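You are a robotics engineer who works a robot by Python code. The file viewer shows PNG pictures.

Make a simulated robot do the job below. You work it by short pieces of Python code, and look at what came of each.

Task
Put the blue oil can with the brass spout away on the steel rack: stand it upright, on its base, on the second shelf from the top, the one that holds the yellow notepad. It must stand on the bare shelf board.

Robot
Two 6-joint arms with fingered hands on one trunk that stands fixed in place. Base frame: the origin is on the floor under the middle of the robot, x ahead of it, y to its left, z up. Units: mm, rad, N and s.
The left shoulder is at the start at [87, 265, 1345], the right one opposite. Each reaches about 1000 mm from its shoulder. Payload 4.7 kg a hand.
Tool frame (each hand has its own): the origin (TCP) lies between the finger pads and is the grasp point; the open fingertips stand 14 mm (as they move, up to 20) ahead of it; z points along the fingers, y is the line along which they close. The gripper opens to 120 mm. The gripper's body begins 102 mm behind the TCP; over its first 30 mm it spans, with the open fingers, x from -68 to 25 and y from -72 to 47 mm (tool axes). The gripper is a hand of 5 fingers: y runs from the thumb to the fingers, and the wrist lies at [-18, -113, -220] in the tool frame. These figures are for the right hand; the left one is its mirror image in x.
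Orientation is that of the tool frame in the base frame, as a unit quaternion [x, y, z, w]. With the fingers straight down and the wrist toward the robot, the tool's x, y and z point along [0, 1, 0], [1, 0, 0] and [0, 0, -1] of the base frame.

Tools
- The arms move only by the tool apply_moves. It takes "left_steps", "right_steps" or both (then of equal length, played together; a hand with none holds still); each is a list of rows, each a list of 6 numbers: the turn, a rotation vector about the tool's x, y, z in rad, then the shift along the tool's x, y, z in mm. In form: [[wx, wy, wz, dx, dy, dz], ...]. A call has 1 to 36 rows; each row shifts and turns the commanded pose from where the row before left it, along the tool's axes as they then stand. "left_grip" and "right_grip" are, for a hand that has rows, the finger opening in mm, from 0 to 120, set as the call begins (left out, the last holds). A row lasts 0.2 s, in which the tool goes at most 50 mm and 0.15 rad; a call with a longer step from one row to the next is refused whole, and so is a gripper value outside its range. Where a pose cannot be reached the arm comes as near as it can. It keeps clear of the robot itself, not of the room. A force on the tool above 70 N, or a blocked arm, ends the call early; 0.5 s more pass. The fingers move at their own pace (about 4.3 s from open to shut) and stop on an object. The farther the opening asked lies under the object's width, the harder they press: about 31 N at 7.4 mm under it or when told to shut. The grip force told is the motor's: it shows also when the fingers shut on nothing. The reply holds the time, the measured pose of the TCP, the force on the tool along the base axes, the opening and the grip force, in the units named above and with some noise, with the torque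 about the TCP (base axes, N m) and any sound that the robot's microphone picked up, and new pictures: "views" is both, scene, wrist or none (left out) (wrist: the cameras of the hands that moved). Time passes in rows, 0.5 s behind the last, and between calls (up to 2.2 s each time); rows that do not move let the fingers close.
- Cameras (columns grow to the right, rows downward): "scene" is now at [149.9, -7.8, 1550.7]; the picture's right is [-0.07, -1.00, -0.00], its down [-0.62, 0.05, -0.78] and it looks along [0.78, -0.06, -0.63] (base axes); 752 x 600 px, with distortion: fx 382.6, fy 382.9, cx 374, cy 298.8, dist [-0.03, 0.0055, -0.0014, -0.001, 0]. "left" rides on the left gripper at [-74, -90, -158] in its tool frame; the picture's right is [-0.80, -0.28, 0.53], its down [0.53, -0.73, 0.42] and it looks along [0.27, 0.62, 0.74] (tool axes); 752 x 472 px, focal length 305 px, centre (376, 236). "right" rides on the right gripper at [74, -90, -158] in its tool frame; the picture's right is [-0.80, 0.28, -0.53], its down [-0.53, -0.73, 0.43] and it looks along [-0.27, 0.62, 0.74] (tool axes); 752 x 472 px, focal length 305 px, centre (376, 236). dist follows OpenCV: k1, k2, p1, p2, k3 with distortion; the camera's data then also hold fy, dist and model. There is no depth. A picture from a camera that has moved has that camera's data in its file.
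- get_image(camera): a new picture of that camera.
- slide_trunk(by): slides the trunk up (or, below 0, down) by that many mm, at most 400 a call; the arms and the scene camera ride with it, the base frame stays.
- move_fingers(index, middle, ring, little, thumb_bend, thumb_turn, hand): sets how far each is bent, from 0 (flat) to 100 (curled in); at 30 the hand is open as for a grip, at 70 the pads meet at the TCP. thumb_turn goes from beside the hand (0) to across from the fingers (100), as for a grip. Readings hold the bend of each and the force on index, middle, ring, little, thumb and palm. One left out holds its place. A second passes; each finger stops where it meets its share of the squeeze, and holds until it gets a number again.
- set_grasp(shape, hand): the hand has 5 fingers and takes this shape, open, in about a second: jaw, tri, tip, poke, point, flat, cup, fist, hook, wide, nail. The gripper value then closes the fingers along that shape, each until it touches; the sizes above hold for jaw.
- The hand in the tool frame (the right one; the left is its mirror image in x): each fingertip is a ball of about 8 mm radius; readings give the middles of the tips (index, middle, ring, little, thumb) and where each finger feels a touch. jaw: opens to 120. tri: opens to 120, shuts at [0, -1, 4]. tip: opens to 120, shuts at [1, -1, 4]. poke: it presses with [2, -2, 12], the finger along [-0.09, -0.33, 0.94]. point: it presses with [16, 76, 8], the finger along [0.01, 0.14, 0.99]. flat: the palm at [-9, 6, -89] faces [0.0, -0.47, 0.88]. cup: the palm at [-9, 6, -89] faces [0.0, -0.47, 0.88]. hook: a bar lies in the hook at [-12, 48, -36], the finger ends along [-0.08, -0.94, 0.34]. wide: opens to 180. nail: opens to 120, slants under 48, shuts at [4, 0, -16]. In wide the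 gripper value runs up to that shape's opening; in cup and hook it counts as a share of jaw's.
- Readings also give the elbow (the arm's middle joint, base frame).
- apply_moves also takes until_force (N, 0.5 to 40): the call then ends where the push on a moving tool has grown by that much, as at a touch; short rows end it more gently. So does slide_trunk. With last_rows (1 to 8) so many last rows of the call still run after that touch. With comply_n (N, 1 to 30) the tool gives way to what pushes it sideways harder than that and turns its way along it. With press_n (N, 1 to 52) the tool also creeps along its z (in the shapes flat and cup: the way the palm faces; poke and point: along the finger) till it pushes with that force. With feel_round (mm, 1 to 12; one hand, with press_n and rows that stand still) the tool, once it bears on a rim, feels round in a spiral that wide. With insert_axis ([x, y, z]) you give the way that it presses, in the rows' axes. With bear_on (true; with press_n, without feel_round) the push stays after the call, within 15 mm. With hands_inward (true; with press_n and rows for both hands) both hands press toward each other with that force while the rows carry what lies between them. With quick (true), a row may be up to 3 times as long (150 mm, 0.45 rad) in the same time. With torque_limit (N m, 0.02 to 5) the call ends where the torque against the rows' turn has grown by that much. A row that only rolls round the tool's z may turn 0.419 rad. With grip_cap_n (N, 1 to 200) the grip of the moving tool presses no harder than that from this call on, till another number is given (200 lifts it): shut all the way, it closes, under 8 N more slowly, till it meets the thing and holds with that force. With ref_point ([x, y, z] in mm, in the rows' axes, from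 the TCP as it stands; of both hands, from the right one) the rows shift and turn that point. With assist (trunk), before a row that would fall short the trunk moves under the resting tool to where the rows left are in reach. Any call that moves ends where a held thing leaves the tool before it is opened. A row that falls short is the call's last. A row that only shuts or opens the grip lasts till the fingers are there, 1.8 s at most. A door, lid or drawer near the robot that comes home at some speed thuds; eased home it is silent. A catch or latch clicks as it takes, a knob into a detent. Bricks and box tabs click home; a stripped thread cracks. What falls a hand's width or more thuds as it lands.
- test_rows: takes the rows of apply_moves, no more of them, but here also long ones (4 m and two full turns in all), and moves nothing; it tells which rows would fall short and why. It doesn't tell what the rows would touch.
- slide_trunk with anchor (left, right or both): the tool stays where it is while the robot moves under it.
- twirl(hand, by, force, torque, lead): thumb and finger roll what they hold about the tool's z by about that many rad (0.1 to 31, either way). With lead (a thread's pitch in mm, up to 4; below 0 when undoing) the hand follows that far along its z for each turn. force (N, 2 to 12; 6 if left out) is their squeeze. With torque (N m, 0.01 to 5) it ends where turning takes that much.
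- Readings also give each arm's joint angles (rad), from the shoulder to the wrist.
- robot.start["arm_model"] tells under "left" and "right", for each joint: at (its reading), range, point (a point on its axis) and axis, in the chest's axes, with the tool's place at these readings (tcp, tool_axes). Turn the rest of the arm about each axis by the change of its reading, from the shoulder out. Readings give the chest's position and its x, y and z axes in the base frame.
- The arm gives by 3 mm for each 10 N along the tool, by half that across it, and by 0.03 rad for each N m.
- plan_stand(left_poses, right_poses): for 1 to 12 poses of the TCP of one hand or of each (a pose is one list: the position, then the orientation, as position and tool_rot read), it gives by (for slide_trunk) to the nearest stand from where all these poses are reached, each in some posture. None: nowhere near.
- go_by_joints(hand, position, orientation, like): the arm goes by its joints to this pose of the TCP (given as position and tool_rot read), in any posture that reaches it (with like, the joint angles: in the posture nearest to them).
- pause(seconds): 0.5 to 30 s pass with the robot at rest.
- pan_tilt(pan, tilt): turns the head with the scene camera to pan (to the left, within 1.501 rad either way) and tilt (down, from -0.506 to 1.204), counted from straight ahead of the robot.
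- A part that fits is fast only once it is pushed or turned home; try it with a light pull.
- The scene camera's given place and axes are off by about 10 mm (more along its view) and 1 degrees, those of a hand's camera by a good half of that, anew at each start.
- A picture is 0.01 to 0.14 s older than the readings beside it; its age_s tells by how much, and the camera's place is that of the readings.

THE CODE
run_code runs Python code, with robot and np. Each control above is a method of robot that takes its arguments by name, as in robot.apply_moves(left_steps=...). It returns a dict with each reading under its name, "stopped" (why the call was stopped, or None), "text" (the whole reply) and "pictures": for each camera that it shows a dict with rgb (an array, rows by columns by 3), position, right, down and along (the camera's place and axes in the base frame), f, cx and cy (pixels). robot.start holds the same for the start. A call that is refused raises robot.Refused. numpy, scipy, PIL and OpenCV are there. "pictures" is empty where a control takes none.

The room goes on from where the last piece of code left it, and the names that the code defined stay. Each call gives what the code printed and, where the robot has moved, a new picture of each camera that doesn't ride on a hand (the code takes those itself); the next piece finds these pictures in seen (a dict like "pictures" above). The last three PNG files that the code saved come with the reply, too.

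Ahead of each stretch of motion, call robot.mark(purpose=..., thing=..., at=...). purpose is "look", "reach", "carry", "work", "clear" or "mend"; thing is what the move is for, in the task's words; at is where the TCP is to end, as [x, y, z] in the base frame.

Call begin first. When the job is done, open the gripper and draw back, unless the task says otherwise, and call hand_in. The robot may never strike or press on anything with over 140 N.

Request:
begin()

```text
The code runs in /workdir/runs/start0.
clock: 0.0
left_position: [338.2, 366.6, 1436.7]
left_tool_rot: [0.707, 0.707, 0.001, -0.001]
left_force: [-0.3, 0.7, -0.4]
left_torque: [-0.01, -0.01, 0.0]
left_grip_width: 119.5
left_grasp_force: 0.1
left_shape: jaw
left_bend: [30.0, 30.0, 30.0, 30.0, 30.0, 97.0]
left_finger forces: [0.0, 0.0, 0.1, 0.0, 0.0, 0.0]
left_fingertips: [[-7.1, 67.4, 4.3], [13.0, 68.1, 4.7], [33.7, 68.5, -0.4], [51.0, 67.2, -21.6], [-0.7, -69.3, 4.2]]
left_joint angles: [0.843, 2.213, 0.0, 2.354, 2.121, -1.304, 0.883]
left_elbow: [1.3, 613.3, 1575.8]
right_position: [407.1, -433.3, 1436.5]
right_tool_rot: [0.707, 0.707, -0.001, -0.001]
right_force: [0.9, 0.4, -1.0]
right_torque: [0.02, 0.02, -0.02]
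right_grip_width: 119.6
right_grasp_force: 0.0
right_shape: jaw
right_bend: [30.0, 30.0, 30.0, 30.0, 30.0, 97.0]
right_finger forces: [0.0, 0.0, 0.1, 0.1, 0.0, 0.0]
right_fingertips: [[7.7, 67.9, 3.8], [-12.6, 67.8, 5.2], [-32.4, 68.9, 1.2], [-50.9, 66.1, -21.7], [0.3, -69.2, 3.5]]
right_joint angles: [0.848, 1.897, 0.0, 2.171, 1.89, -1.567, 0.803]
right_elbow: [99.1, -662.8, 1501.3]
trunk travel left (down, up): [-814.0, 126.0]
chest position: [1.0, -0.8, 1337.6]
chest axes: [[1.0, 0.0, -0.0016], [0.0, 1.0, 0.0003], [0.0016, -0.0003, 1.0]]
head pan, tilt: [-0.075, 0.674]
at 0 s; pictures: scene
```

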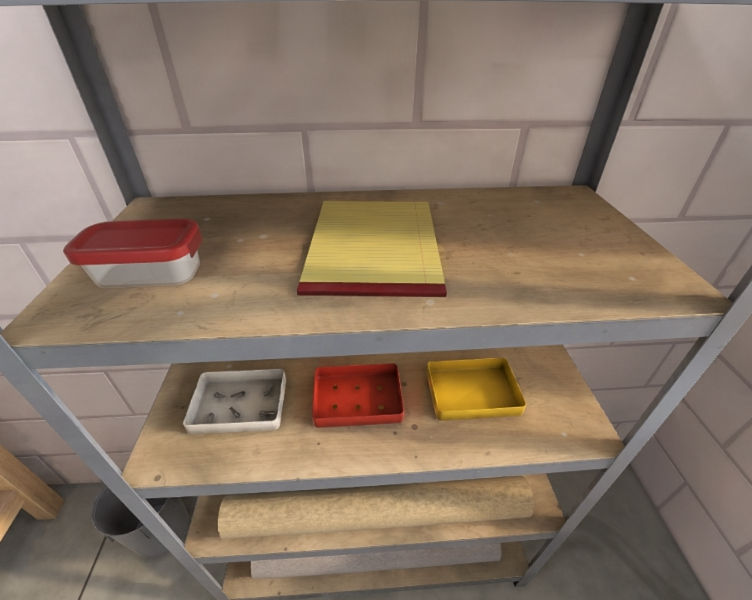

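```python
from PIL import Image
print(robot.start.keys())
print(robot.start['arm_model'])
p0=robot.start['pictures']['scene']
print({k:v for k,v in p0.items() if k!='rgb'})
Image.fromarray(p0['rgb']).save('s0.png')
robot.mark(purpose='look',thing='blue oil can',at=list(robot.start['left_position']))
r=robot.pan_tilt(pan=0.9,tilt=0.7)
print(r['text'])
p1=r['pictures']['scene']
print({k:v for k,v in p1.items() if k!='rgb'})
for c in ['left','right']:
    g=robot.get_image(camera=c)
    Image.fromarray(g['pictures'][c]['rgb']).save(c+'0.png')
```

```text
dict_keys(['stopped', 'text', 'clock', 'left_position', 'left_tool_rot', 'left_force', 'left_torque', 'left_grip_width', 'left_grasp_force', 'left_shape', 'left_bend', 'left_finger forces', 'left_fingertips', 'left_joint angles', 'left_elbow', 'right_position', 'right_tool_rot', 'right_force', 'right_torque', 'right_grip_width', 'right_grasp_force', 'right_shape', 'right_bend', 'right_finger forces', 'right_fingertips', 'right_joint angles', 'right_elbow', 'trunk travel left (down, up)', 'chest position', 'chest axes', 'head pan, tilt', 'pictures', 'arm_model'])
{'left': {'at': [0.84264, 2.21273, 0.0, 2.35427, 2.1204, -1.30376, 0.88226], 'range': [[-1.15192, 2.96706], [-0.40143, 2.56563], [0.0, 0.0], [0.03491, 2.51327], [-2.86234, 2.86234], [-2.00713, 2.00713], [-3.00197, 3.00197]], 'point': [[67.8, 191.6, 0.4], [84.5, 265.0, 7.5], [52.3, 371.8, 70.4], [-1.2, 614.0, 240.3], [75.8, 550.4, 284.5], [219.5, 385.3, 319.9], [252.7, 385.3, 276.0]], 'axis': [[0.0005, -0.9554, -0.2953], [0.6643, -0.2204, 0.7142], [0.0, 0.0, 0.0], [0.704, 0.5055, -0.4988], [-0.6479, 0.7449, -0.1596], [-0.6158, -0.6354, -0.4659], [-0.6035, 0.0002, 0.7974]], 'slides': [False, False, False, False, False, False, False], 'tcp': [333.3, 367.4, 99.8], 'tool_axes':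 [[0.0001, 1.0, -0.0003], [1.0, -0.0001, 0.0021], [0.0021, -0.0003, -1.0]]}, 'right': {'at': [0.84875, 1.89717, 0.0, 2.17049, 1.89002, -1.56748, 0.80268], 'range': [[-1.15192, 2.96706], [-0.40143, 2.56563], [0.0, 0.0], [0.03491, 2.51327], [-2.86234, 2.86234], [-2.00713, 2.00713], [-3.00197, 3.00197]], 'point': [[67.8, -190.9, 0.5], [84.6, -264.2, 7.8], [82.0, -385.9, 47.8], [97.3, -662.5, 164.4], [166.8, -608.8, 229.3], [290.1, -449.4, 321.6], [323.3, -449.4, 277.7]], 'axis': [[-0.0005, -0.9553, 0.2958], [-0.6597, -0.222, -0.718], [0.0, 0.0, 0.0], [-0.7512, 0.2206, 0.6221], [0.5561, 0.7193, 0.4164], [0.5734, -0.6947, 0.4343], [0.6035, -0.0004, -0.7974]], 'slides': [False, False, False, False, False, False, False], 'tcp': [404.0, -431.6, 101.5], 'tool_axes': [[0.0001, 1.0, -0.0004], [1.0, -0.0001, 0.0021], [0.0021, -0.0004, -1.0]]}}
{'position': array([ 149.9,   -7.8, 1550.7]), 'right': array([-7.450e-02, -9.972e-01, -2.000e-04]), 'down': array([-0.6236,  0.0467, -0.7803]), 'along': array([ 0.7782, -0.058 , -0.6254]), 'f': 382.6, 'cx': 374.0, 'cy': 298.8, 'fy': 382.9, 'dist': array([-0.03  ,  0.0055, -0.0014, -0.001 ,  0.    ]), 'model': 'radial', 'age_s': 0.04}
clock: 1.6
left_position: [338.4, 366.7, 1436.5]
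left_tool_rot: [0.707, 0.707, 0.001, -0.001]
left_force: [-0.8, 0.4, 0.6]
left_torque: [0.0, 0.0, -0.03]
left_grip_width: 119.5
left_grasp_force: 0.0
left_shape: jaw
left_bend: [30.0, 30.0, 30.0, 30.0, 30.0, 97.0]
left_finger forces: [0.1, 0.0, 0.0, 0.0, 0.0, 0.1]
left_fingertips: [[-7.1, 67.4, 4.3], [13.0, 68.1, 4.7], [33.7, 68.5, -0.4], [51.0, 67.2, -21.6], [-0.7, -69.3, 4.2]]
left_joint angles: [0.84, 2.215, 0.0, 2.354, 2.121, -1.302, 0.881]
left_elbow: [3.2, 610.1, 1576.6]
right_position: [406.9, -433.3, 1436.8]
right_tool_rot: [0.707, 0.707, -0.001, -0.001]
right_force: [0.3, -0.1, -0.3]
right_torque: [0.03, 0.0, -0.02]
right_grip_width: 119.6
right_grasp_force: 0.0
right_shape: jaw
right_bend: [30.0, 30.0, 30.0, 30.0, 30.0, 97.0]
right_finger forces: [0.0, 0.0, 0.1, 0.0, 0.1, 0.0]
right_fingertips: [[7.7, 67.9, 3.8], [-12.6, 67.8, 5.2], [-32.4, 68.9, 1.2], [-50.9, 66.1, -21.7], [0.3, -69.2, 3.5]]
right_joint angles: [0.855, 1.89, 0.0, 2.169, 1.888, -1.576, 0.805]
right_elbow: [101.0, -663.5, 1498.2]
trunk travel left (down, up): [-814.0, 126.0]
chest position: [1.0, -0.7, 1337.6]
chest axes: [[1.0, 0.0, -0.0016], [0.0, 1.0, 0.0003], [0.0016, -0.0003, 1.0]]
head pan, tilt: [0.902, 0.7]
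{'position': array([ 112.3,   75.3, 1548.4]), 'right': array([ 0.7844, -0.6202, -0.0014]), 'down': array([-0.4003, -0.5045, -0.765 ]), 'along': array([ 0.4738,  0.6006, -0.6441]), 'f': 382.6, 'cx': 374.0, 'cy': 298.8, 'fy': 382.9, 'dist': array([-0.03  ,  0.0055, -0.0014, -0.001 ,  0.    ]), 'model': 'radial', 'age_s': 0.025}
at 2 s; pictures: scene, s0.png, left0.png, right0.png
```

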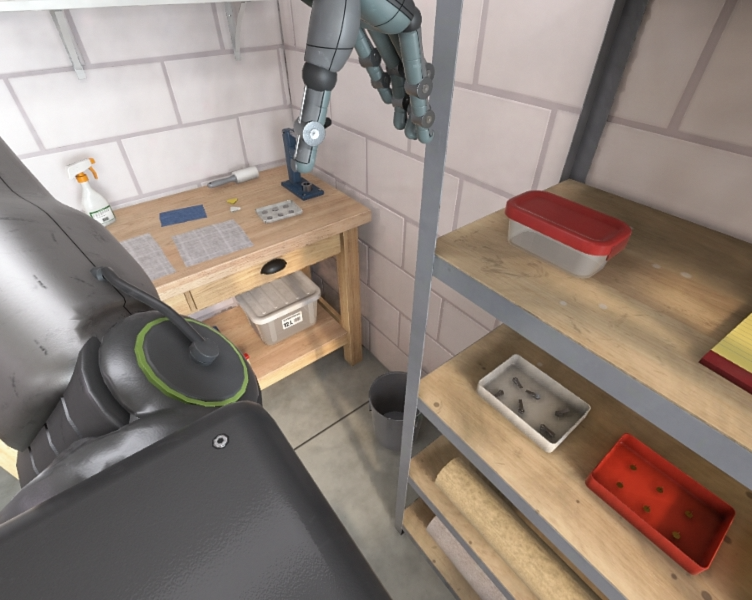

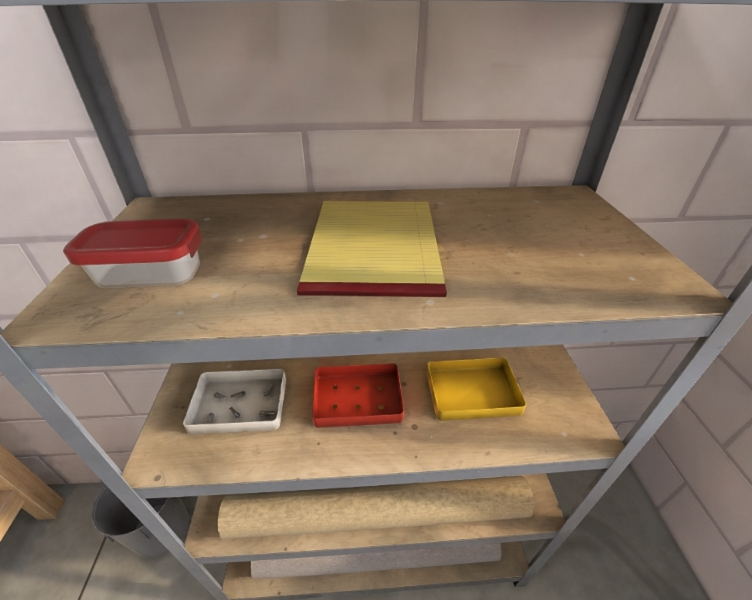

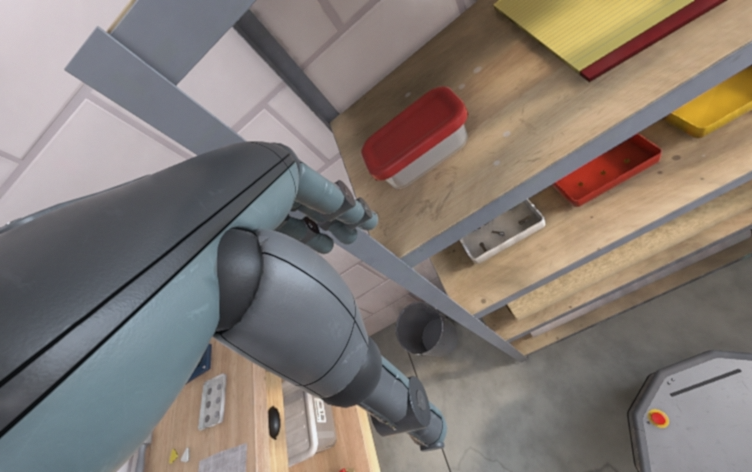

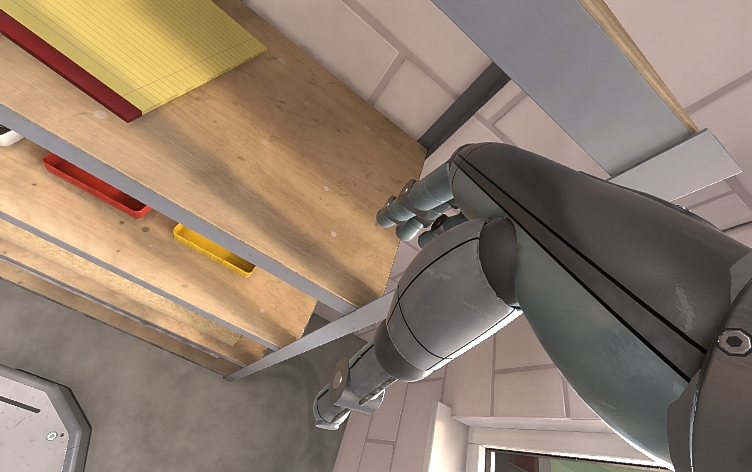

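```python
r=robot.pan_tilt(pan=-0.05,tilt=-0.05)
p2=r['pictures']['scene']
print({k:v for k,v in p2.items() if k!='rgb'})
```

```text
{'position': array([ 156. ,   -5.7, 1627.2]), 'right': array([-5.030e-02, -9.987e-01, -2.000e-04]), 'down': array([ 0.0499, -0.0023, -0.9988]), 'along': array([ 0.9975, -0.0503,  0.0499]), 'f': 382.6, 'cx': 374.0, 'cy': 298.8, 'fy': 382.9, 'dist': array([-0.03  ,  0.0055, -0.0014, -0.001 ,  0.    ]), 'model': 'radial', 'age_s': 0.024}
at 3 s; pictures: scene
```

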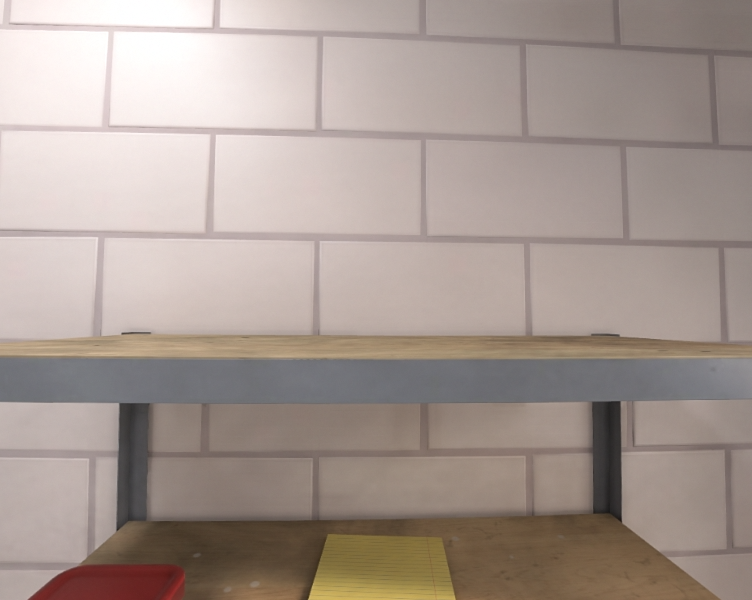

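```python
r=robot.pan_tilt(pan=-1.1,tilt=0.7)
p3=r['pictures']['scene']
print({k:v for k,v in p3.items() if k!='rgb'})
```

```text
{'position': array([  96.2,  -86.5, 1548.4]), 'right': array([-0.8909, -0.4542,  0.0013]), 'down': array([-0.2934,  0.5734, -0.765 ]), 'along': array([ 0.3467, -0.6819, -0.6441]), 'f': 382.6, 'cx': 374.0, 'cy': 298.8, 'fy': 382.9, 'dist': array([-0.03  ,  0.0055, -0.0014, -0.001 ,  0.    ]), 'model': 'radial', 'age_s': 0.027}
at 5 s; pictures: scene
```

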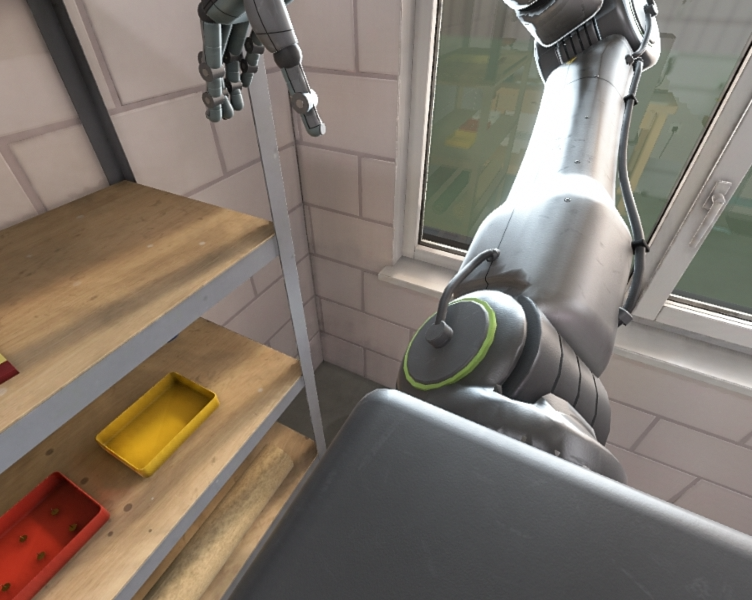

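```python
r=robot.pan_tilt(pan=0.0,tilt=1.15)
p4=r['pictures']['scene']
print({k:v for k,v in p4.items() if k!='rgb'})
```

```text
{'position': array([ 1.180e+02, -5.000e-01,  1.511e+03]), 'right': array([-2.e-04, -1.e+00, -3.e-04]), 'down': array([-9.139e-01,  3.000e-04, -4.060e-01]), 'along': array([ 4.060e-01,  2.000e-04, -9.139e-01]), 'f': 382.6, 'cx': 374.0, 'cy': 298.8, 'fy': 382.9, 'dist': array([-0.03  ,  0.0055, -0.0014, -0.001 ,  0.    ]), 'model': 'radial', 'age_s': 0.026}
at 7 s; pictures: scene
```

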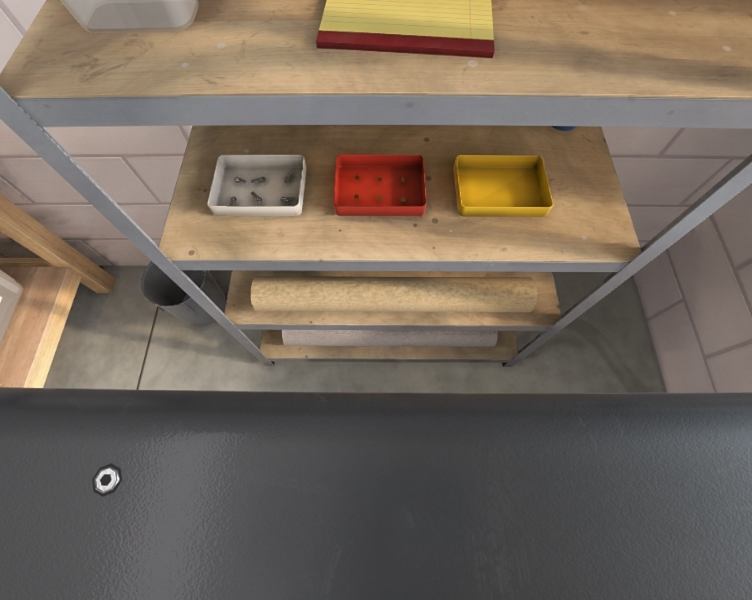

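```python
import cv2
from scipy.spatial.transform import Rotation as Rot
np.set_printoptions(precision=3,suppress=True)
def ray(p,u,v):
    K=np.array([[p['f'],0,p['cx']],[0,p.get('fy',p['f']),p['cy']],[0,0,1.]])
    d=np.array(p.get('dist',np.zeros(5)),float)
    x,y=cv2.undistortPoints(np.array([[[u,v]]],float),K,d)[0,0]
    r=x*np.array(p['right'])+y*np.array(p['down'])+np.array(p['along'])
    return np.array(p['position'],float), r/np.linalg.norm(r)
def proj(p,P):
    P=np.atleast_2d(np.array(P,float))-np.array(p['position'])
    c=np.stack([P@p['right'],P@p['down'],P@p['along']],1)
    K=np.array([[p['f'],0,p['cx']],[0,p.get('fy',p['f']),p['cy']],[0,0,1.]])
    d=np.array(p.get('dist',np.zeros(5)),float)
    return cv2.projectPoints(c,np.zeros(3),np.zeros(3),K,d)[0][:,0]
def tri(obs):
    A=np.zeros((3,3));b=np.zeros(3);rs=[]
    for p,u,v in obs:
        o,r=ray(p,u,v);M=np.eye(3)-np.outer(r,r);A+=M;b+=M@o;rs.append((o,M))
    X=np.linalg.solve(A,b)
    return X,[round(float(np.linalg.norm(M@(X-o))),1) for o,M in rs]
def onz(p,u,v,z):
    o,r=ray(p,u,v);return o+r*(z-o[2])/r[2]
def crop(p,box,s,name):
    im=Image.fromarray(p['rgb']).crop(box);im=im.resize((im.width*s,im.height*s),Image.BICUBIC);im.save(name)
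print('notepad FL',tri([(p0,297,294),(p1,698,362),(p4,317,47)]))
print('notepad FR',tri([(p0,447,296),(p3,19,374),(p4,494,56)]))
print('shelf2 FL',tri([(p0,14,346),(p1,436,254),(p4,14,97)]))
print('shelf2 FR',tri([(p0,725,313),(p3,274,235)]))
print('shelf2 BR',tri([(p0,587,185),(p3,127,181),(p2,610,514)]))
print('shelf2 BL',tri([(p0,135,197),(p1,571,180),(p2,129,521)]))
print('shelf3 FL',tri([(p0,135,488),(p1,418,400),(p4,172,261)]))
print('shelf3 FR',tri([(p0,617,457),(p3,302,378),(p4,629,262)]))
print('yellow tray FR top',tri([(p0,525,405),(p3,218,397),(p4,552,206)]))
```

```text
notepad FL (array([ 571.087,   66.521, 1223.488]), [2.9, 2.3, 0.6])
notepad FR (array([ 562.013, -142.136, 1218.684]), [0.9, 0.4, 0.7])
shelf2 FL (array([ 513.905,  422.167, 1205.845]), [1.8, 1.2, 1.4])
shelf2 FR (array([ 480.589, -489.073, 1232.847]), [0.3, 0.3])
shelf2 BR (array([ 957.513, -560.207, 1205.496]), [3.7, 2.2, 4.6])
shelf2 BL (array([ 947.76 ,  440.226, 1216.733]), [1.1, 5.8, 5.6])
shelf3 FL (array([504.753, 412.085, 832.181]), [5.4, 4.8, 1.0])
shelf3 FR (array([ 469.433, -478.932,  891.274]), [2.7, 2.1, 1.4])
yellow tray FR top (array([ 611.916, -367.034,  869.207]), [2.7, 2.1, 2.6])
at 7 s; pictures: none, as the robot has not moved
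```

```python
from scipy.optimize import least_squares
AM=robot.start['arm_model']
def fk(q,hand='right',chest=(1.0,-0.8,1337.6)):
    m=AM[hand];R=np.eye(3);t=np.zeros(3);pts=[]
    for i in range(7):
        p=np.array(m['point'][i]);a=np.array(m['axis'][i]);pts.append(R@p+t)
        if np.linalg.norm(a)>0:
            Ri=Rot.from_rotvec(a/np.linalg.norm(a)*(q[i]-m['at'][i])).as_matrix()
            t=t+R@(p-Ri@p);R=R@Ri
    C=np.array(robot.start['chest axes']).T
    tcp=C@(R@np.array(m['tcp'])+t)+chest
    Rt=C@R@np.array(m['tool_axes']).T
    return tcp,Rt,np.array(pts)@C.T+chest
idx=[0,1,3,4,5,6]
def ik(P,Rt,q0,hand='right',cz=1337.6):
    rg=np.array(AM[hand]['range'])[idx]
    def f(x):
        q=np.zeros(7);q[idx]=x
        t,R,_=fk(q,hand,(1,-0.8,cz))
        return np.r_[(t-P),300*Rot.from_matrix(R.T@Rt).as_rotvec()]
    s=least_squares(f,np.clip(np.array(q0)[idx],rg[:,0]+1e-4,rg[:,1]-1e-4),bounds=(rg[:,0],rg[:,1]))
    q=np.zeros(7);q[idx]=s.x
    return q,np.linalg.norm(s.fun)
def allik(P,Rt,hand='right',cz=1337.6,n=25):
    rg=np.array(AM[hand]['range']);out=[];rs=np.random.RandomState(0)
    for k in range(n):
        q,e=ik(P,Rt,rs.uniform(rg[:,0],rg[:,1]),hand,cz)
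        if e<1 and not any(np.abs(q-o).max()<0.05 for o in out): out.append(q)
    return out
def side(yaw,pitch,roll=0):
    # tool z heading yaw (deg, left +), pitched down by pitch, x up
    R0=np.array([[0,0,1],[0,-1,0],[1,0,0.]]).T
    return Rot.from_euler('ZYX',[yaw,pitch,roll],degrees=True).as_matrix()@R0
q0=np.array(r['right_joint angles'])
print(fk(q0))
for cz in [1337,1137,1037,937]:
  for yaw in [-10,-35]:
    P=np.array([800,-420,940.]);Rt=side(yaw,10)
    for q in allik(P,Rt,cz=cz):
        t,R,pts=fk(q,'right',(1,-.8,cz));print(cz,yaw,q,'elbow',pts[3].round(),'wrist',pts[5].round())
print(onz(p4,565,131,850))
crop(p4,(500,90,640,170),6,'c.png')
```

```text
(array([ 405.385, -432.558, 1438.8  ]), array([[ 0.   ,  1.   ,  0.001],
       [ 1.   , -0.   ,  0.001],
       [ 0.001,  0.001, -1.   ]]), array([[  68.801, -191.7  , 1337.934],
       [  85.704, -264.971, 1345.286],
       [  83.848, -386.886, 1384.669],
       [ 100.766, -663.955, 1499.925],
       [ 169.737, -610.234, 1565.37 ],
       [ 291.779, -450.658, 1659.029],
       [ 324.92 , -450.602, 1615.083]]))
1337 -10 [ 0.415  0.103  0.     1.27   1.935  0.947 -0.329] elbow [ 276. -296.  961.] wrist [ 603. -270.  961.]
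1337 -10 [ 0.415  0.103  0.     1.27  -1.207 -0.947  2.812] elbow [ 276. -296.  961.] wrist [ 603. -270.  961.]
1337 -35 [ 0.678  0.036  0.     0.836  1.789  1.411 -0.037] elbow [ 367. -248. 1022.] wrist [ 685. -201.  961.]
1137 -10 [ 0.539  0.182  0.     1.693 -0.877 -1.239  2.291] elbow [ 326. -321.  794.] wrist [ 603. -270.  961.]
1137 -10 [ 0.539  0.182  0.     1.693  2.265  1.239 -0.851] elbow [ 326. -321.  794.] wrist [ 603. -270.  961.]
1137 -35 [ 0.732  0.08   0.     1.35   1.886  1.555 -0.589] elbow [ 386. -262.  840.] wrist [ 685. -201.  961.]
1137 -35 [ 0.732  0.08   0.     1.35  -1.256 -1.555  2.553] elbow [ 386. -262.  840.] wrist [ 685. -201.  961.]
1037 -10 [ 0.673  0.248  0.     1.793 -0.774 -1.415  2.129] elbow [ 374. -337.  736.] wrist [ 603. -270.  961.]
1037 -10 [ 0.673  0.248  0.     1.793  2.368  1.415 -1.012] elbow [ 374. -337.  736.] wrist [ 603. -270.  961.]
1037 -35 [ 0.844  0.125  0.     1.458 -1.212 -1.64   2.353] elbow [ 421. -270.  779.] wrist [ 685. -201.  961.]
1037 -35 [ 0.844  0.126  0.     1.458  1.929  1.641 -0.788] elbow [ 421. -270.  779.] wrist [ 685. -201.  961.]
937 -10 [ 0.84   0.326  0.     1.826  2.451  1.577 -1.13 ] elbow [ 425. -353.  698.] wrist [ 603. -270.  961.]
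937 -10 [ 0.84   0.325  0.     1.826 -0.69  -1.577  2.011] elbow [ 425. -353.  698.] wrist [ 603. -270.  961.]
937 -35 [ 0.989  0.183  0.     1.492 -1.171 -1.721  2.193] elbow [ 460. -278.  736.] wrist [ 685. -201.  961.]
937 -35 [ 0.989  0.183  0.     1.492  1.971  1.721 -0.949] elbow [ 460. -278.  736.] wrist [ 685. -201.  961.]
[ 847.944 -455.858  850.   ]
at 7 s; pictures: c.png
```

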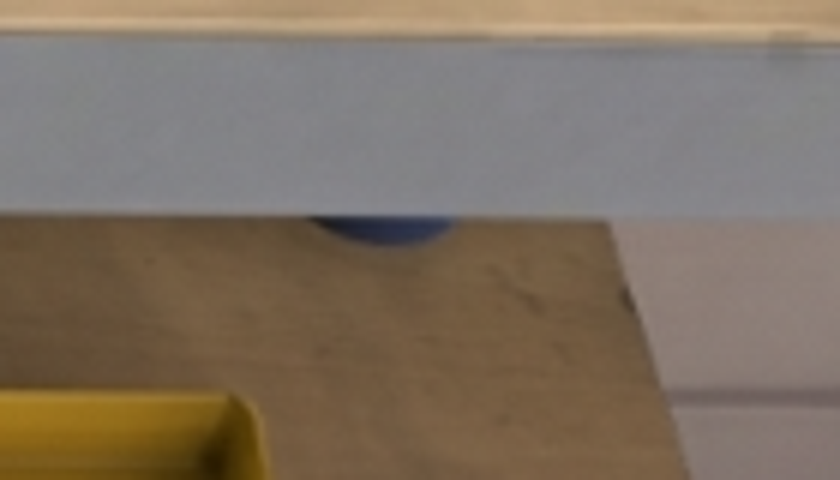

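```python
L0=robot.get_image(camera='left')['pictures']['left']
R0=robot.get_image(camera='right')['pictures']['right']
print({k:v for k,v in R0.items() if k!='rgb'})
crop(R0,(0,0,460,400),3,'a.png')
crop(p3,(0,130,360,520),3,'b.png')
crop(p0,(400,160,752,500),3,'c.png')
```

```text
{'position': array([ 318. , -359.5, 1596.3]), 'right': array([ 0.28 , -0.804,  0.524]), 'down': array([-0.733, -0.532, -0.424]), 'along': array([ 0.62 , -0.266, -0.739]), 'f': 305.0, 'cx': 376.0, 'cy': 236.0, 'age_s': 0.032}
at 7 s; pictures: a.png, b.png, c.png
```

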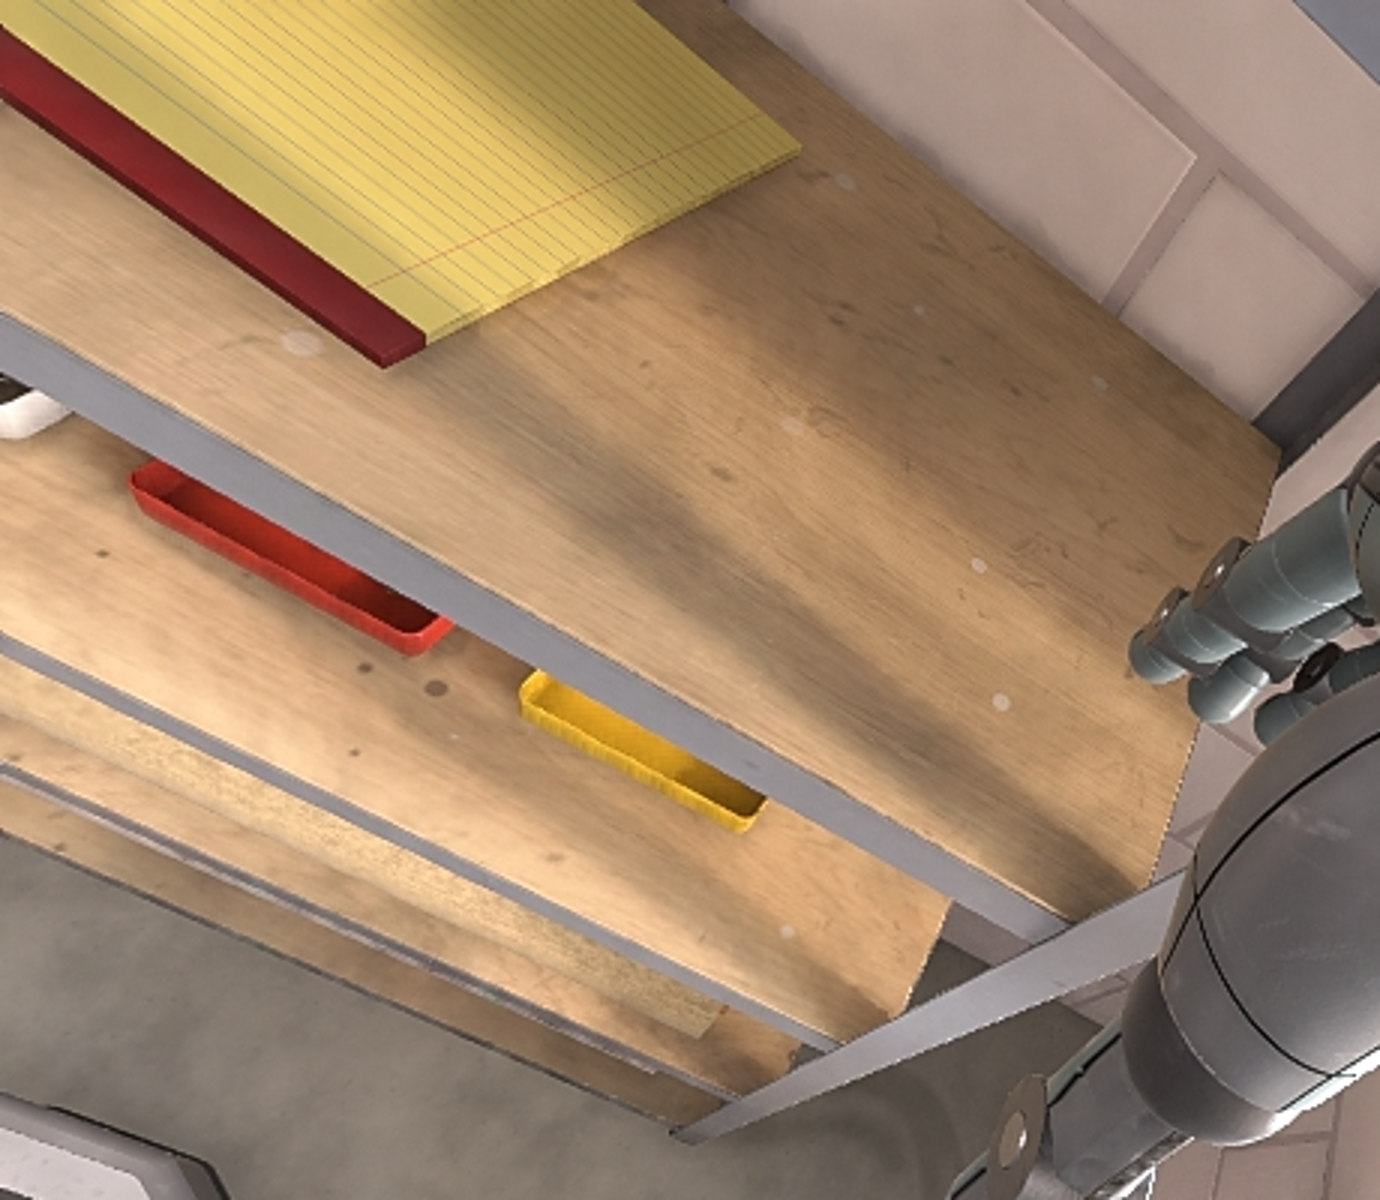

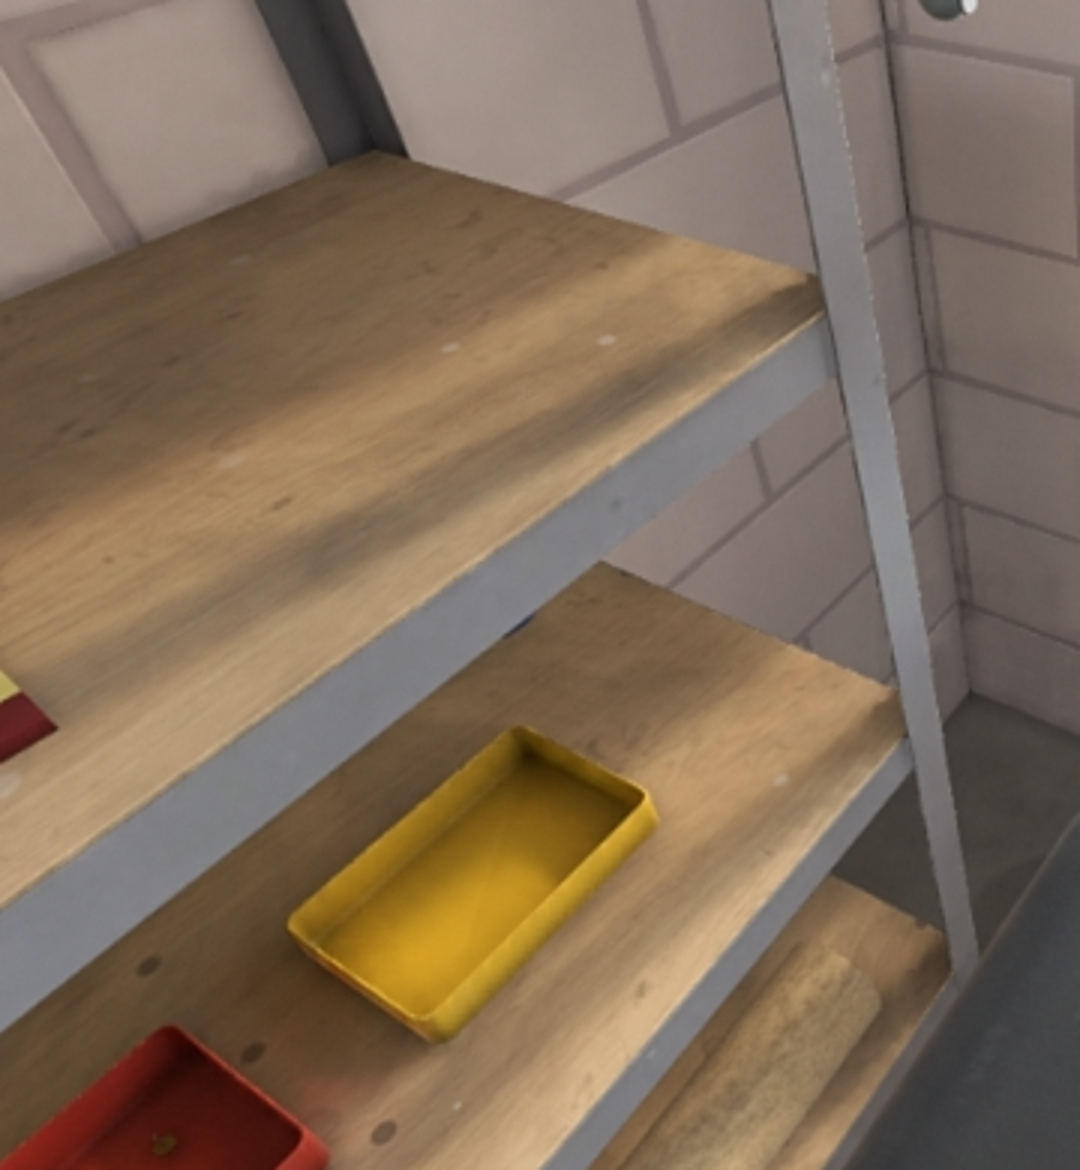

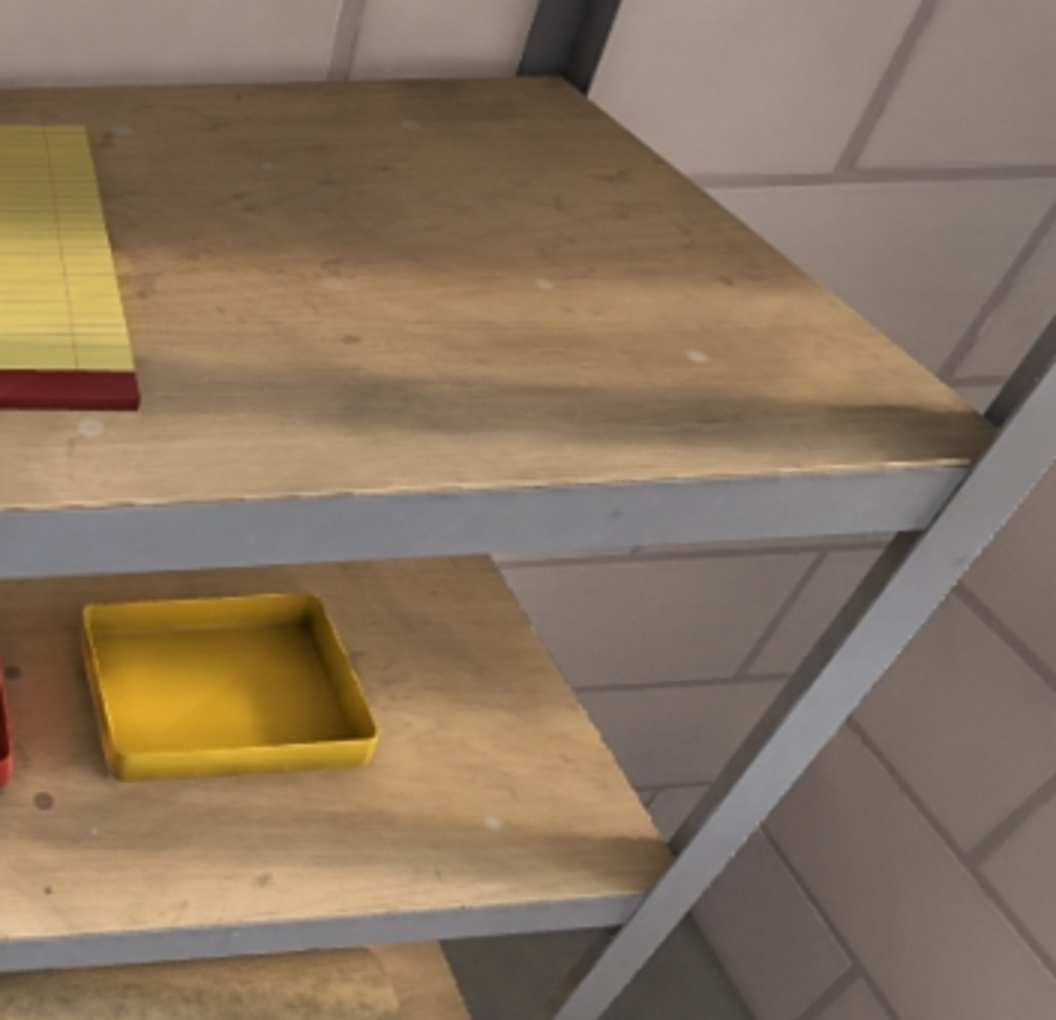

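```python
crop(p4,(330,0,752,330),3,'a.png')
crop(L0,(320,0,752,380),3,'b.png')
crop(p0,(0,180,460,520),3,'c.png')
```

```text
at 7 s; pictures: a.png, b.png, c.png
```

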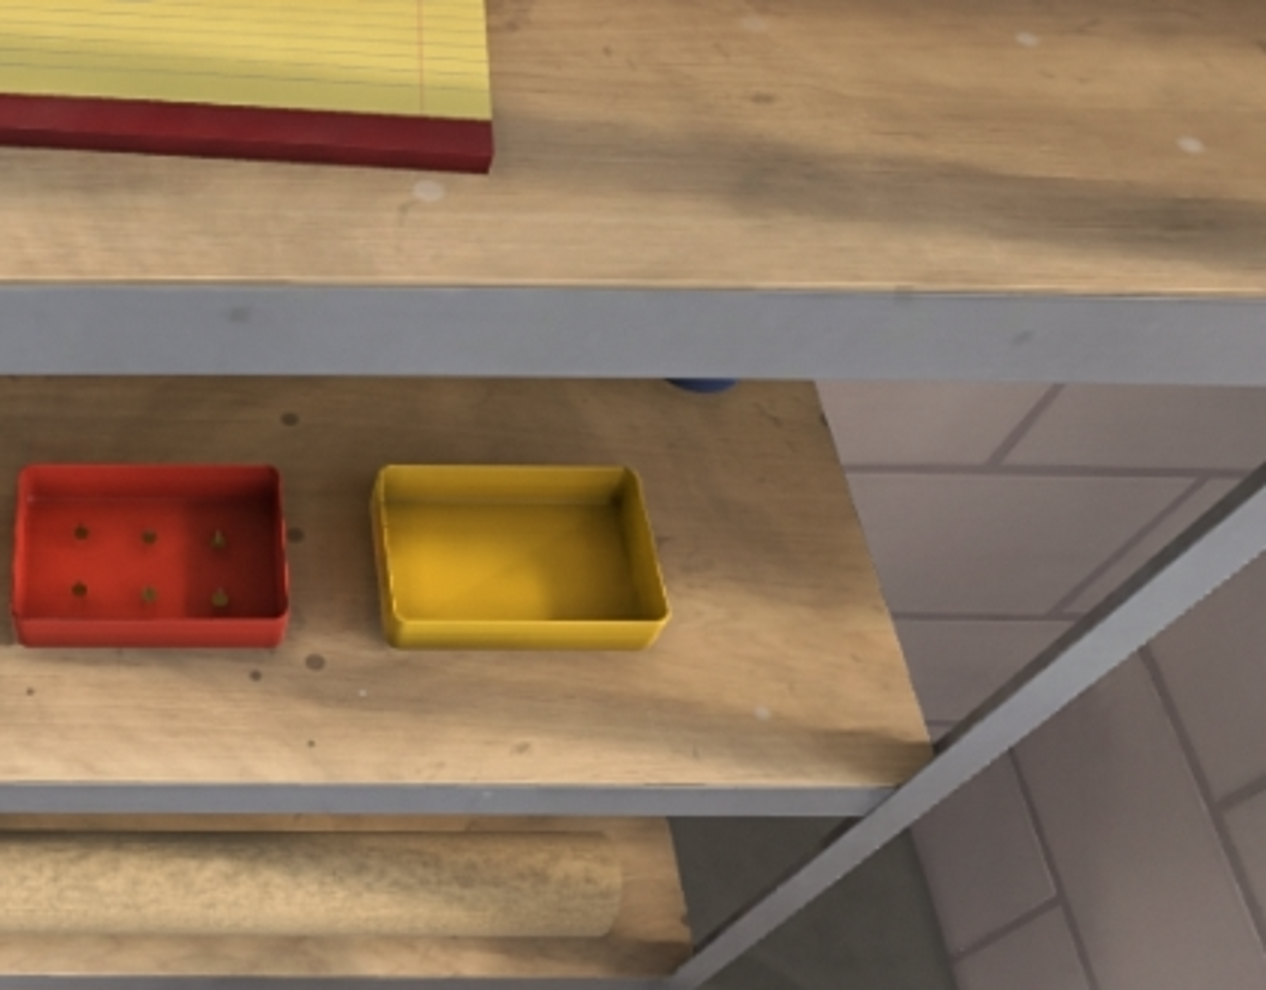

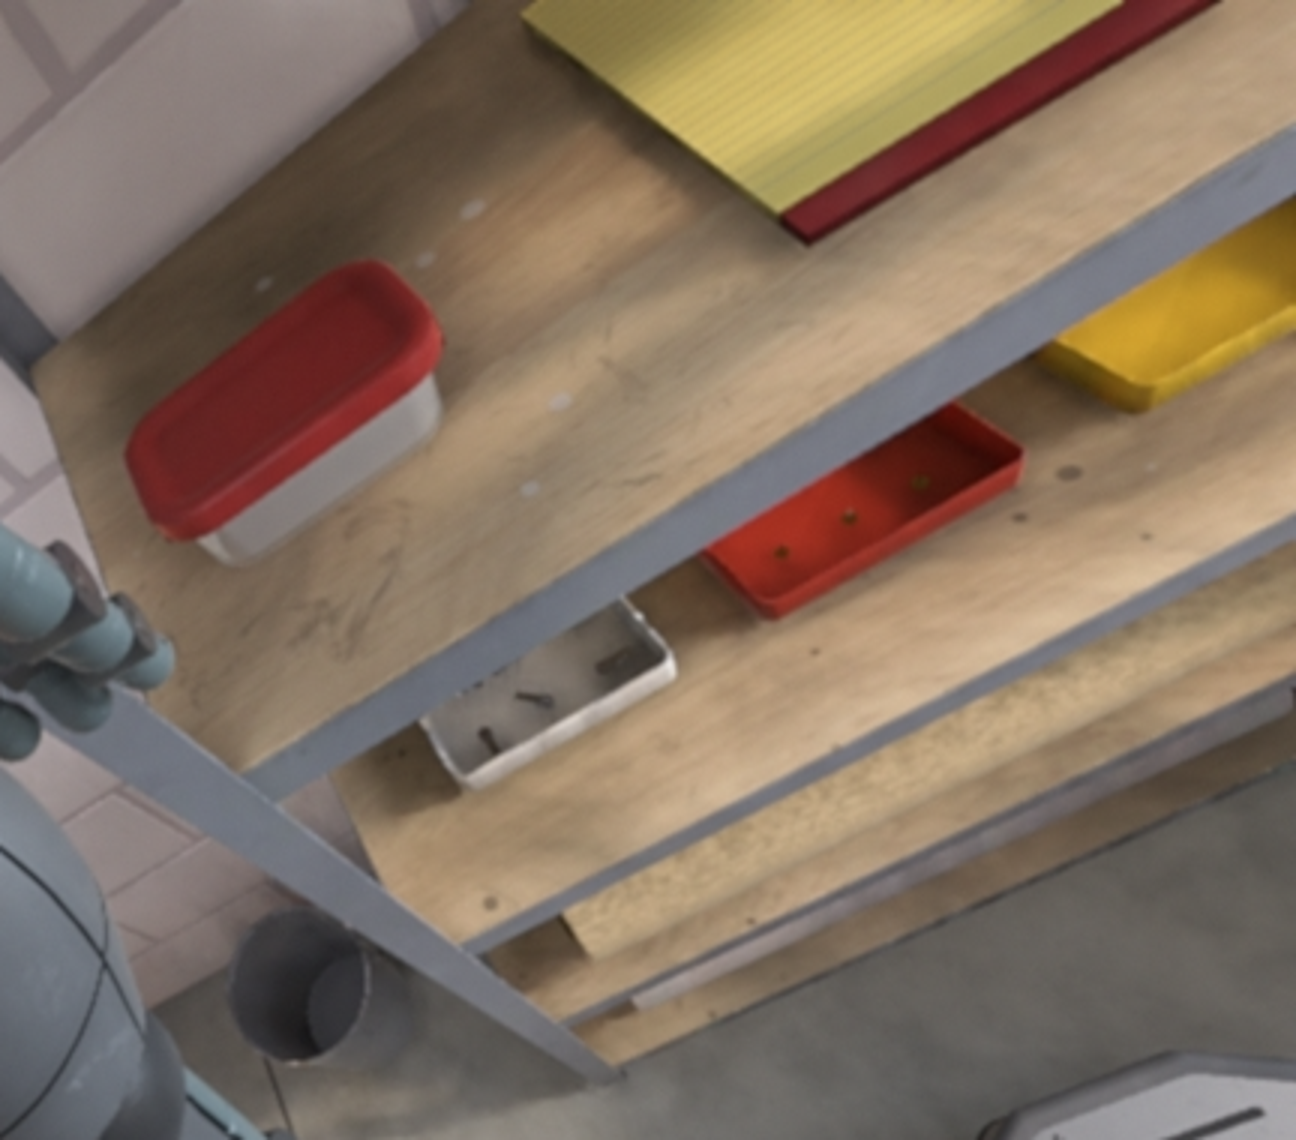

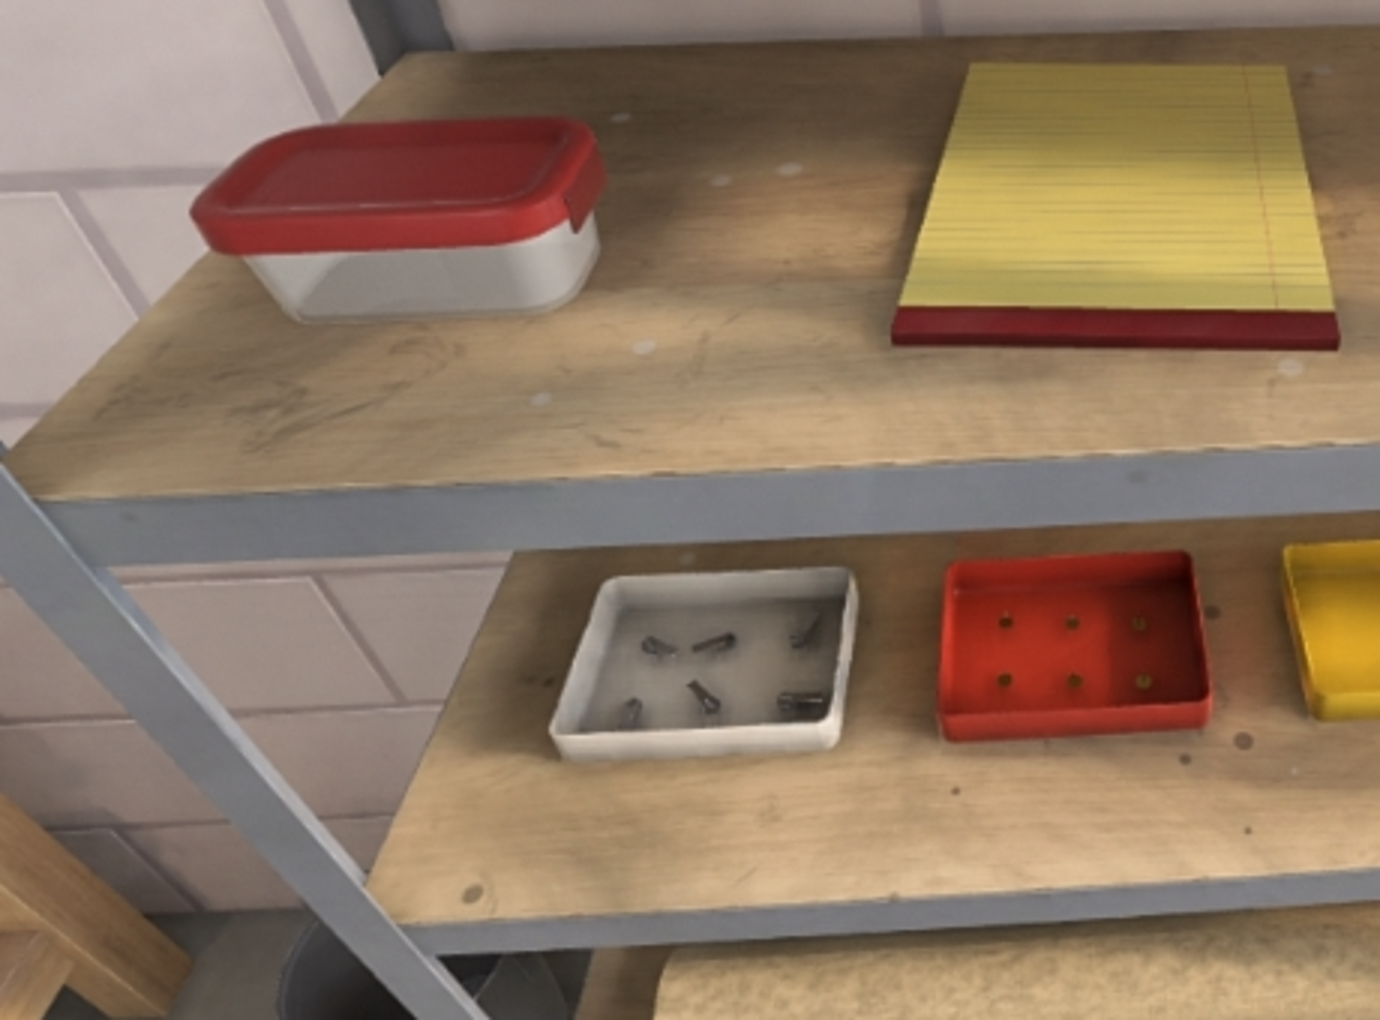

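```python
PICS={'p0':(p0,'s'),'p1':(p1,'s'),'p2':(p2,'s'),'p3':(p3,'s'),'p4':(p4,'s'),'R0':(R0,'r'),'L0':(L0,'l')}
def C(n,x0,y0,s): return lambda u,v:(n,x0+(u+.5)/s-.5,y0+(v+.5)/s-.5)
aR=C('R0',0,0,3);a3=C('p3',0,130,3);a0=C('p0',400,160,3);a4=C('p4',330,0,3);aL=C('L0',320,0,3);b0=C('p0',0,180,3)
F={ # name:(plane,obs)
'w1':(2,[aR(301,343),a0(90,428),a4(428,190)]),
'w2':(2,[aR(979,565),a0(544,284),a3(450,348),a4(1026,39)]),
'w3':(2,[aR(1001,702),a0(697,356),a3(606,340),a4(1190,145)]),
'w4':(2,[aR(1100,383),a0(410,125),a3(240,260)]),
'w5':(2,[aR(845,181),a0(123,130)]),
'd1':(2,[aR(720,472),a0(350,339),a3(280,504),a4(763,97)]),
'padFR':(2,[aR(387,368),a0(138,410),a3(58,727),a4(490,173)]),
'padFL':(2,[aL(809,245),b0(892,346)]),
'BR2':(2,[aR(1283,447),a0(561,77),a3(375,150)]),
'FR2':(2,[aR(1076,923),a0(975,463),a3(826,313)]),
'FL2':(2,[aL(242,773),b0(36,501)]),
'BL2':(2,[aL(30,372),b0(408,54)]),
'w6':(2,[aL(560,401),b0(644,347)]),
'w7':(2,[aL(530,488),b0(541,399)]),
'w8':(2,[aL(472,209),b0(789,169)]),
'w9':(2,[aL(264,284),b0(621,118)]),
'k1':(3,[aR(436,688),a0(43,801),a3(384,1132),a4(315,662),aL(1069,472)]),
'k2':(3,[aR(365,667),b0(1185,759),a4(255,675),aL(1020,517)]),
'k3':(3,[aR(354,752),b0(1248,830),a4(311,743),aL(1146,537)]),
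'k4':(3,[aR(102,553),b0(955,791),a4(30,691),aL(815,652)]),
'k5':(3,[aR(787,932),a0(492,823),a3(780,780),a4(762,713)]),
'k6':(3,[aL(490,904),b0(472,893)]),
'FR3':(3,[aR(843,1045),a0(647,894),a3(907,736),a4(899,787)]),
'FL3':(3,[aL(460,945),b0(400,926)]),
'beam2R':(0,[aR(1036,946),a0(925,531),a3(836,375)]),
'beam2L':(0,[aL(280,802),b0(97,567)]),
}
def corr(p,e):
    B=np.array([p['right'],p['down'],p['along']]).T
    B2=B@Rot.from_rotvec(e[:3]).as_matrix()
    q=dict(p);q['position']=np.array(p['position'])+B@e[3:];q['right'],q['down'],q['along']=B2.T
    return q
def BA():
    names=list(F);X0=[tri([(PICS[n][0],u,v) for n,u,v in F[k][1]])[0] for k in names]
    x0=np.r_[np.zeros(18),1220,850,np.ravel(X0)]
    def res(x):
        E={'s':x[:6],'r':x[6:12],'l':x[12:18]};cp={n:corr(p,E[c]) for n,(p,c) in PICS.items()}
        o=[x[:3]/.012,x[3:6]/7,x[6:9]/.007,x[9:12]/4,x[12:15]/.007,x[15:18]/4]
        for i,k in enumerate(names):
            X=x[20+3*i:23+3*i]
            if F[k][0]: o.append([(X[2]-x[16+F[k][0]])/.7])
            for n,u,v in F[k][1]: o.append((proj(cp[n],X)[0]-[u,v])/.7)
        return np.concatenate(o)
    s=least_squares(res,x0,x_scale='jac',loss='soft_l1',max_nfev=40);x=s.x
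    print('rms',np.sqrt(np.mean(s.fun**2)),'max',np.abs(s.fun).max(),'z',x[18:20])
    return {'s':x[:6],'r':x[6:12],'l':x[12:18]},x[18:20],{k:x[20+3*i:23+3*i] for i,k in enumerate(names)}
E,Z,XX=BA();print(E)
for k in XX: print(k,XX[k].round())
cs=lambda p:corr(p,E['s']); cr=lambda p:corr(p,E['r'])
print('can front',onz(cs(p4),*a4(705,392)[1:],Z[1]),onz(cs(p4),*a4(666,379)[1:],Z[1]),onz(cs(p4),*a4(738,381)[1:],Z[1]))
print('tray front base',onz(cs(p4),*a4(398,650)[1:],Z[1]),onz(cs(p4),*a4(648,650)[1:],Z[1]))
for h in (35,45): print('tray top',[onz(cs(p4),*a4(*uv)[1:],Z[1]+h).round() for uv in [(400,621),(668,620),(380,466),(632,467)]])
def onx(p,u,v,x):
    o,r=ray(p,u,v);return o+r*(x-o[0])/r[0]
print('top beam',onx(cs(p2),376,358,XX['FR2'][0]),onx(cs(p2),376,403,XX['FR2'][0]))
print('chest edge',onz(cs(p4),376,393,1420))
```

```text
rms 0.3349794572630698 max 2.0774068987005028 z [1225.072  854.876]
{'s': array([ 0.   , -0.011, -0.006,  8.189, -4.543, -4.001]), 'r': array([-0.   ,  0.003,  0.002,  1.012,  3.239, -8.31 ]), 'l': array([-0.001, -0.005,  0.   , -0.536,  0.379,  2.611])}
w1 [ 550. -117. 1225.]
w2 [ 655. -386. 1225.]
w3 [ 585. -431. 1225.]
w4 [ 857. -393. 1225.]
w5 [ 861. -195. 1225.]
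d1 [ 610. -261. 1225.]
padFR [ 561. -142. 1225.]
padFL [ 578.   66. 1225.]
BR2 [ 935. -540. 1225.]
FR2 [ 498. -510. 1225.]
FL2 [ 497.  407. 1225.]
BL2 [ 934.  439. 1225.]
w6 [ 585.  183. 1225.]
w7 [ 549.  220. 1225.]
w8 [ 750.  142. 1225.]
w9 [ 823.  259. 1225.]
k1 [ 594. -126.  855.]
k2 [583. -84. 855.]
k3 [ 528. -119.  855.]
k4 [569.  72. 855.]
k5 [ 555. -430.  855.]
k6 [516. 370. 855.]
FR3 [ 497. -509.  855.]
FL3 [497. 407. 855.]
beam2R [ 498. -510. 1183.]
beam2L [ 497.  406. 1184.]
can front [ 854.036 -449.898  854.876] [ 867.78  -421.344  854.876] [ 866.494 -478.975  854.876]
tray front base [ 604.353 -184.065  854.876] [ 605.761 -359.809  854.876]
tray top [array([ 602., -178.,  890.]), array([ 605., -359.,  890.]), array([ 739., -176.,  890.]), array([ 740., -358.,  890.])]
tray top [array([ 595., -175.,  900.]), array([ 597., -354.,  900.]), array([ 729., -173.,  900.]), array([ 730., -353.,  900.])]
top beam [ 497.83   -29.518 1595.492] [ 497.83   -29.768 1555.25 ]
chest edge [ 137.718   -8.275 1420.   ]
at 7 s; pictures: none, as the robot has not moved
```

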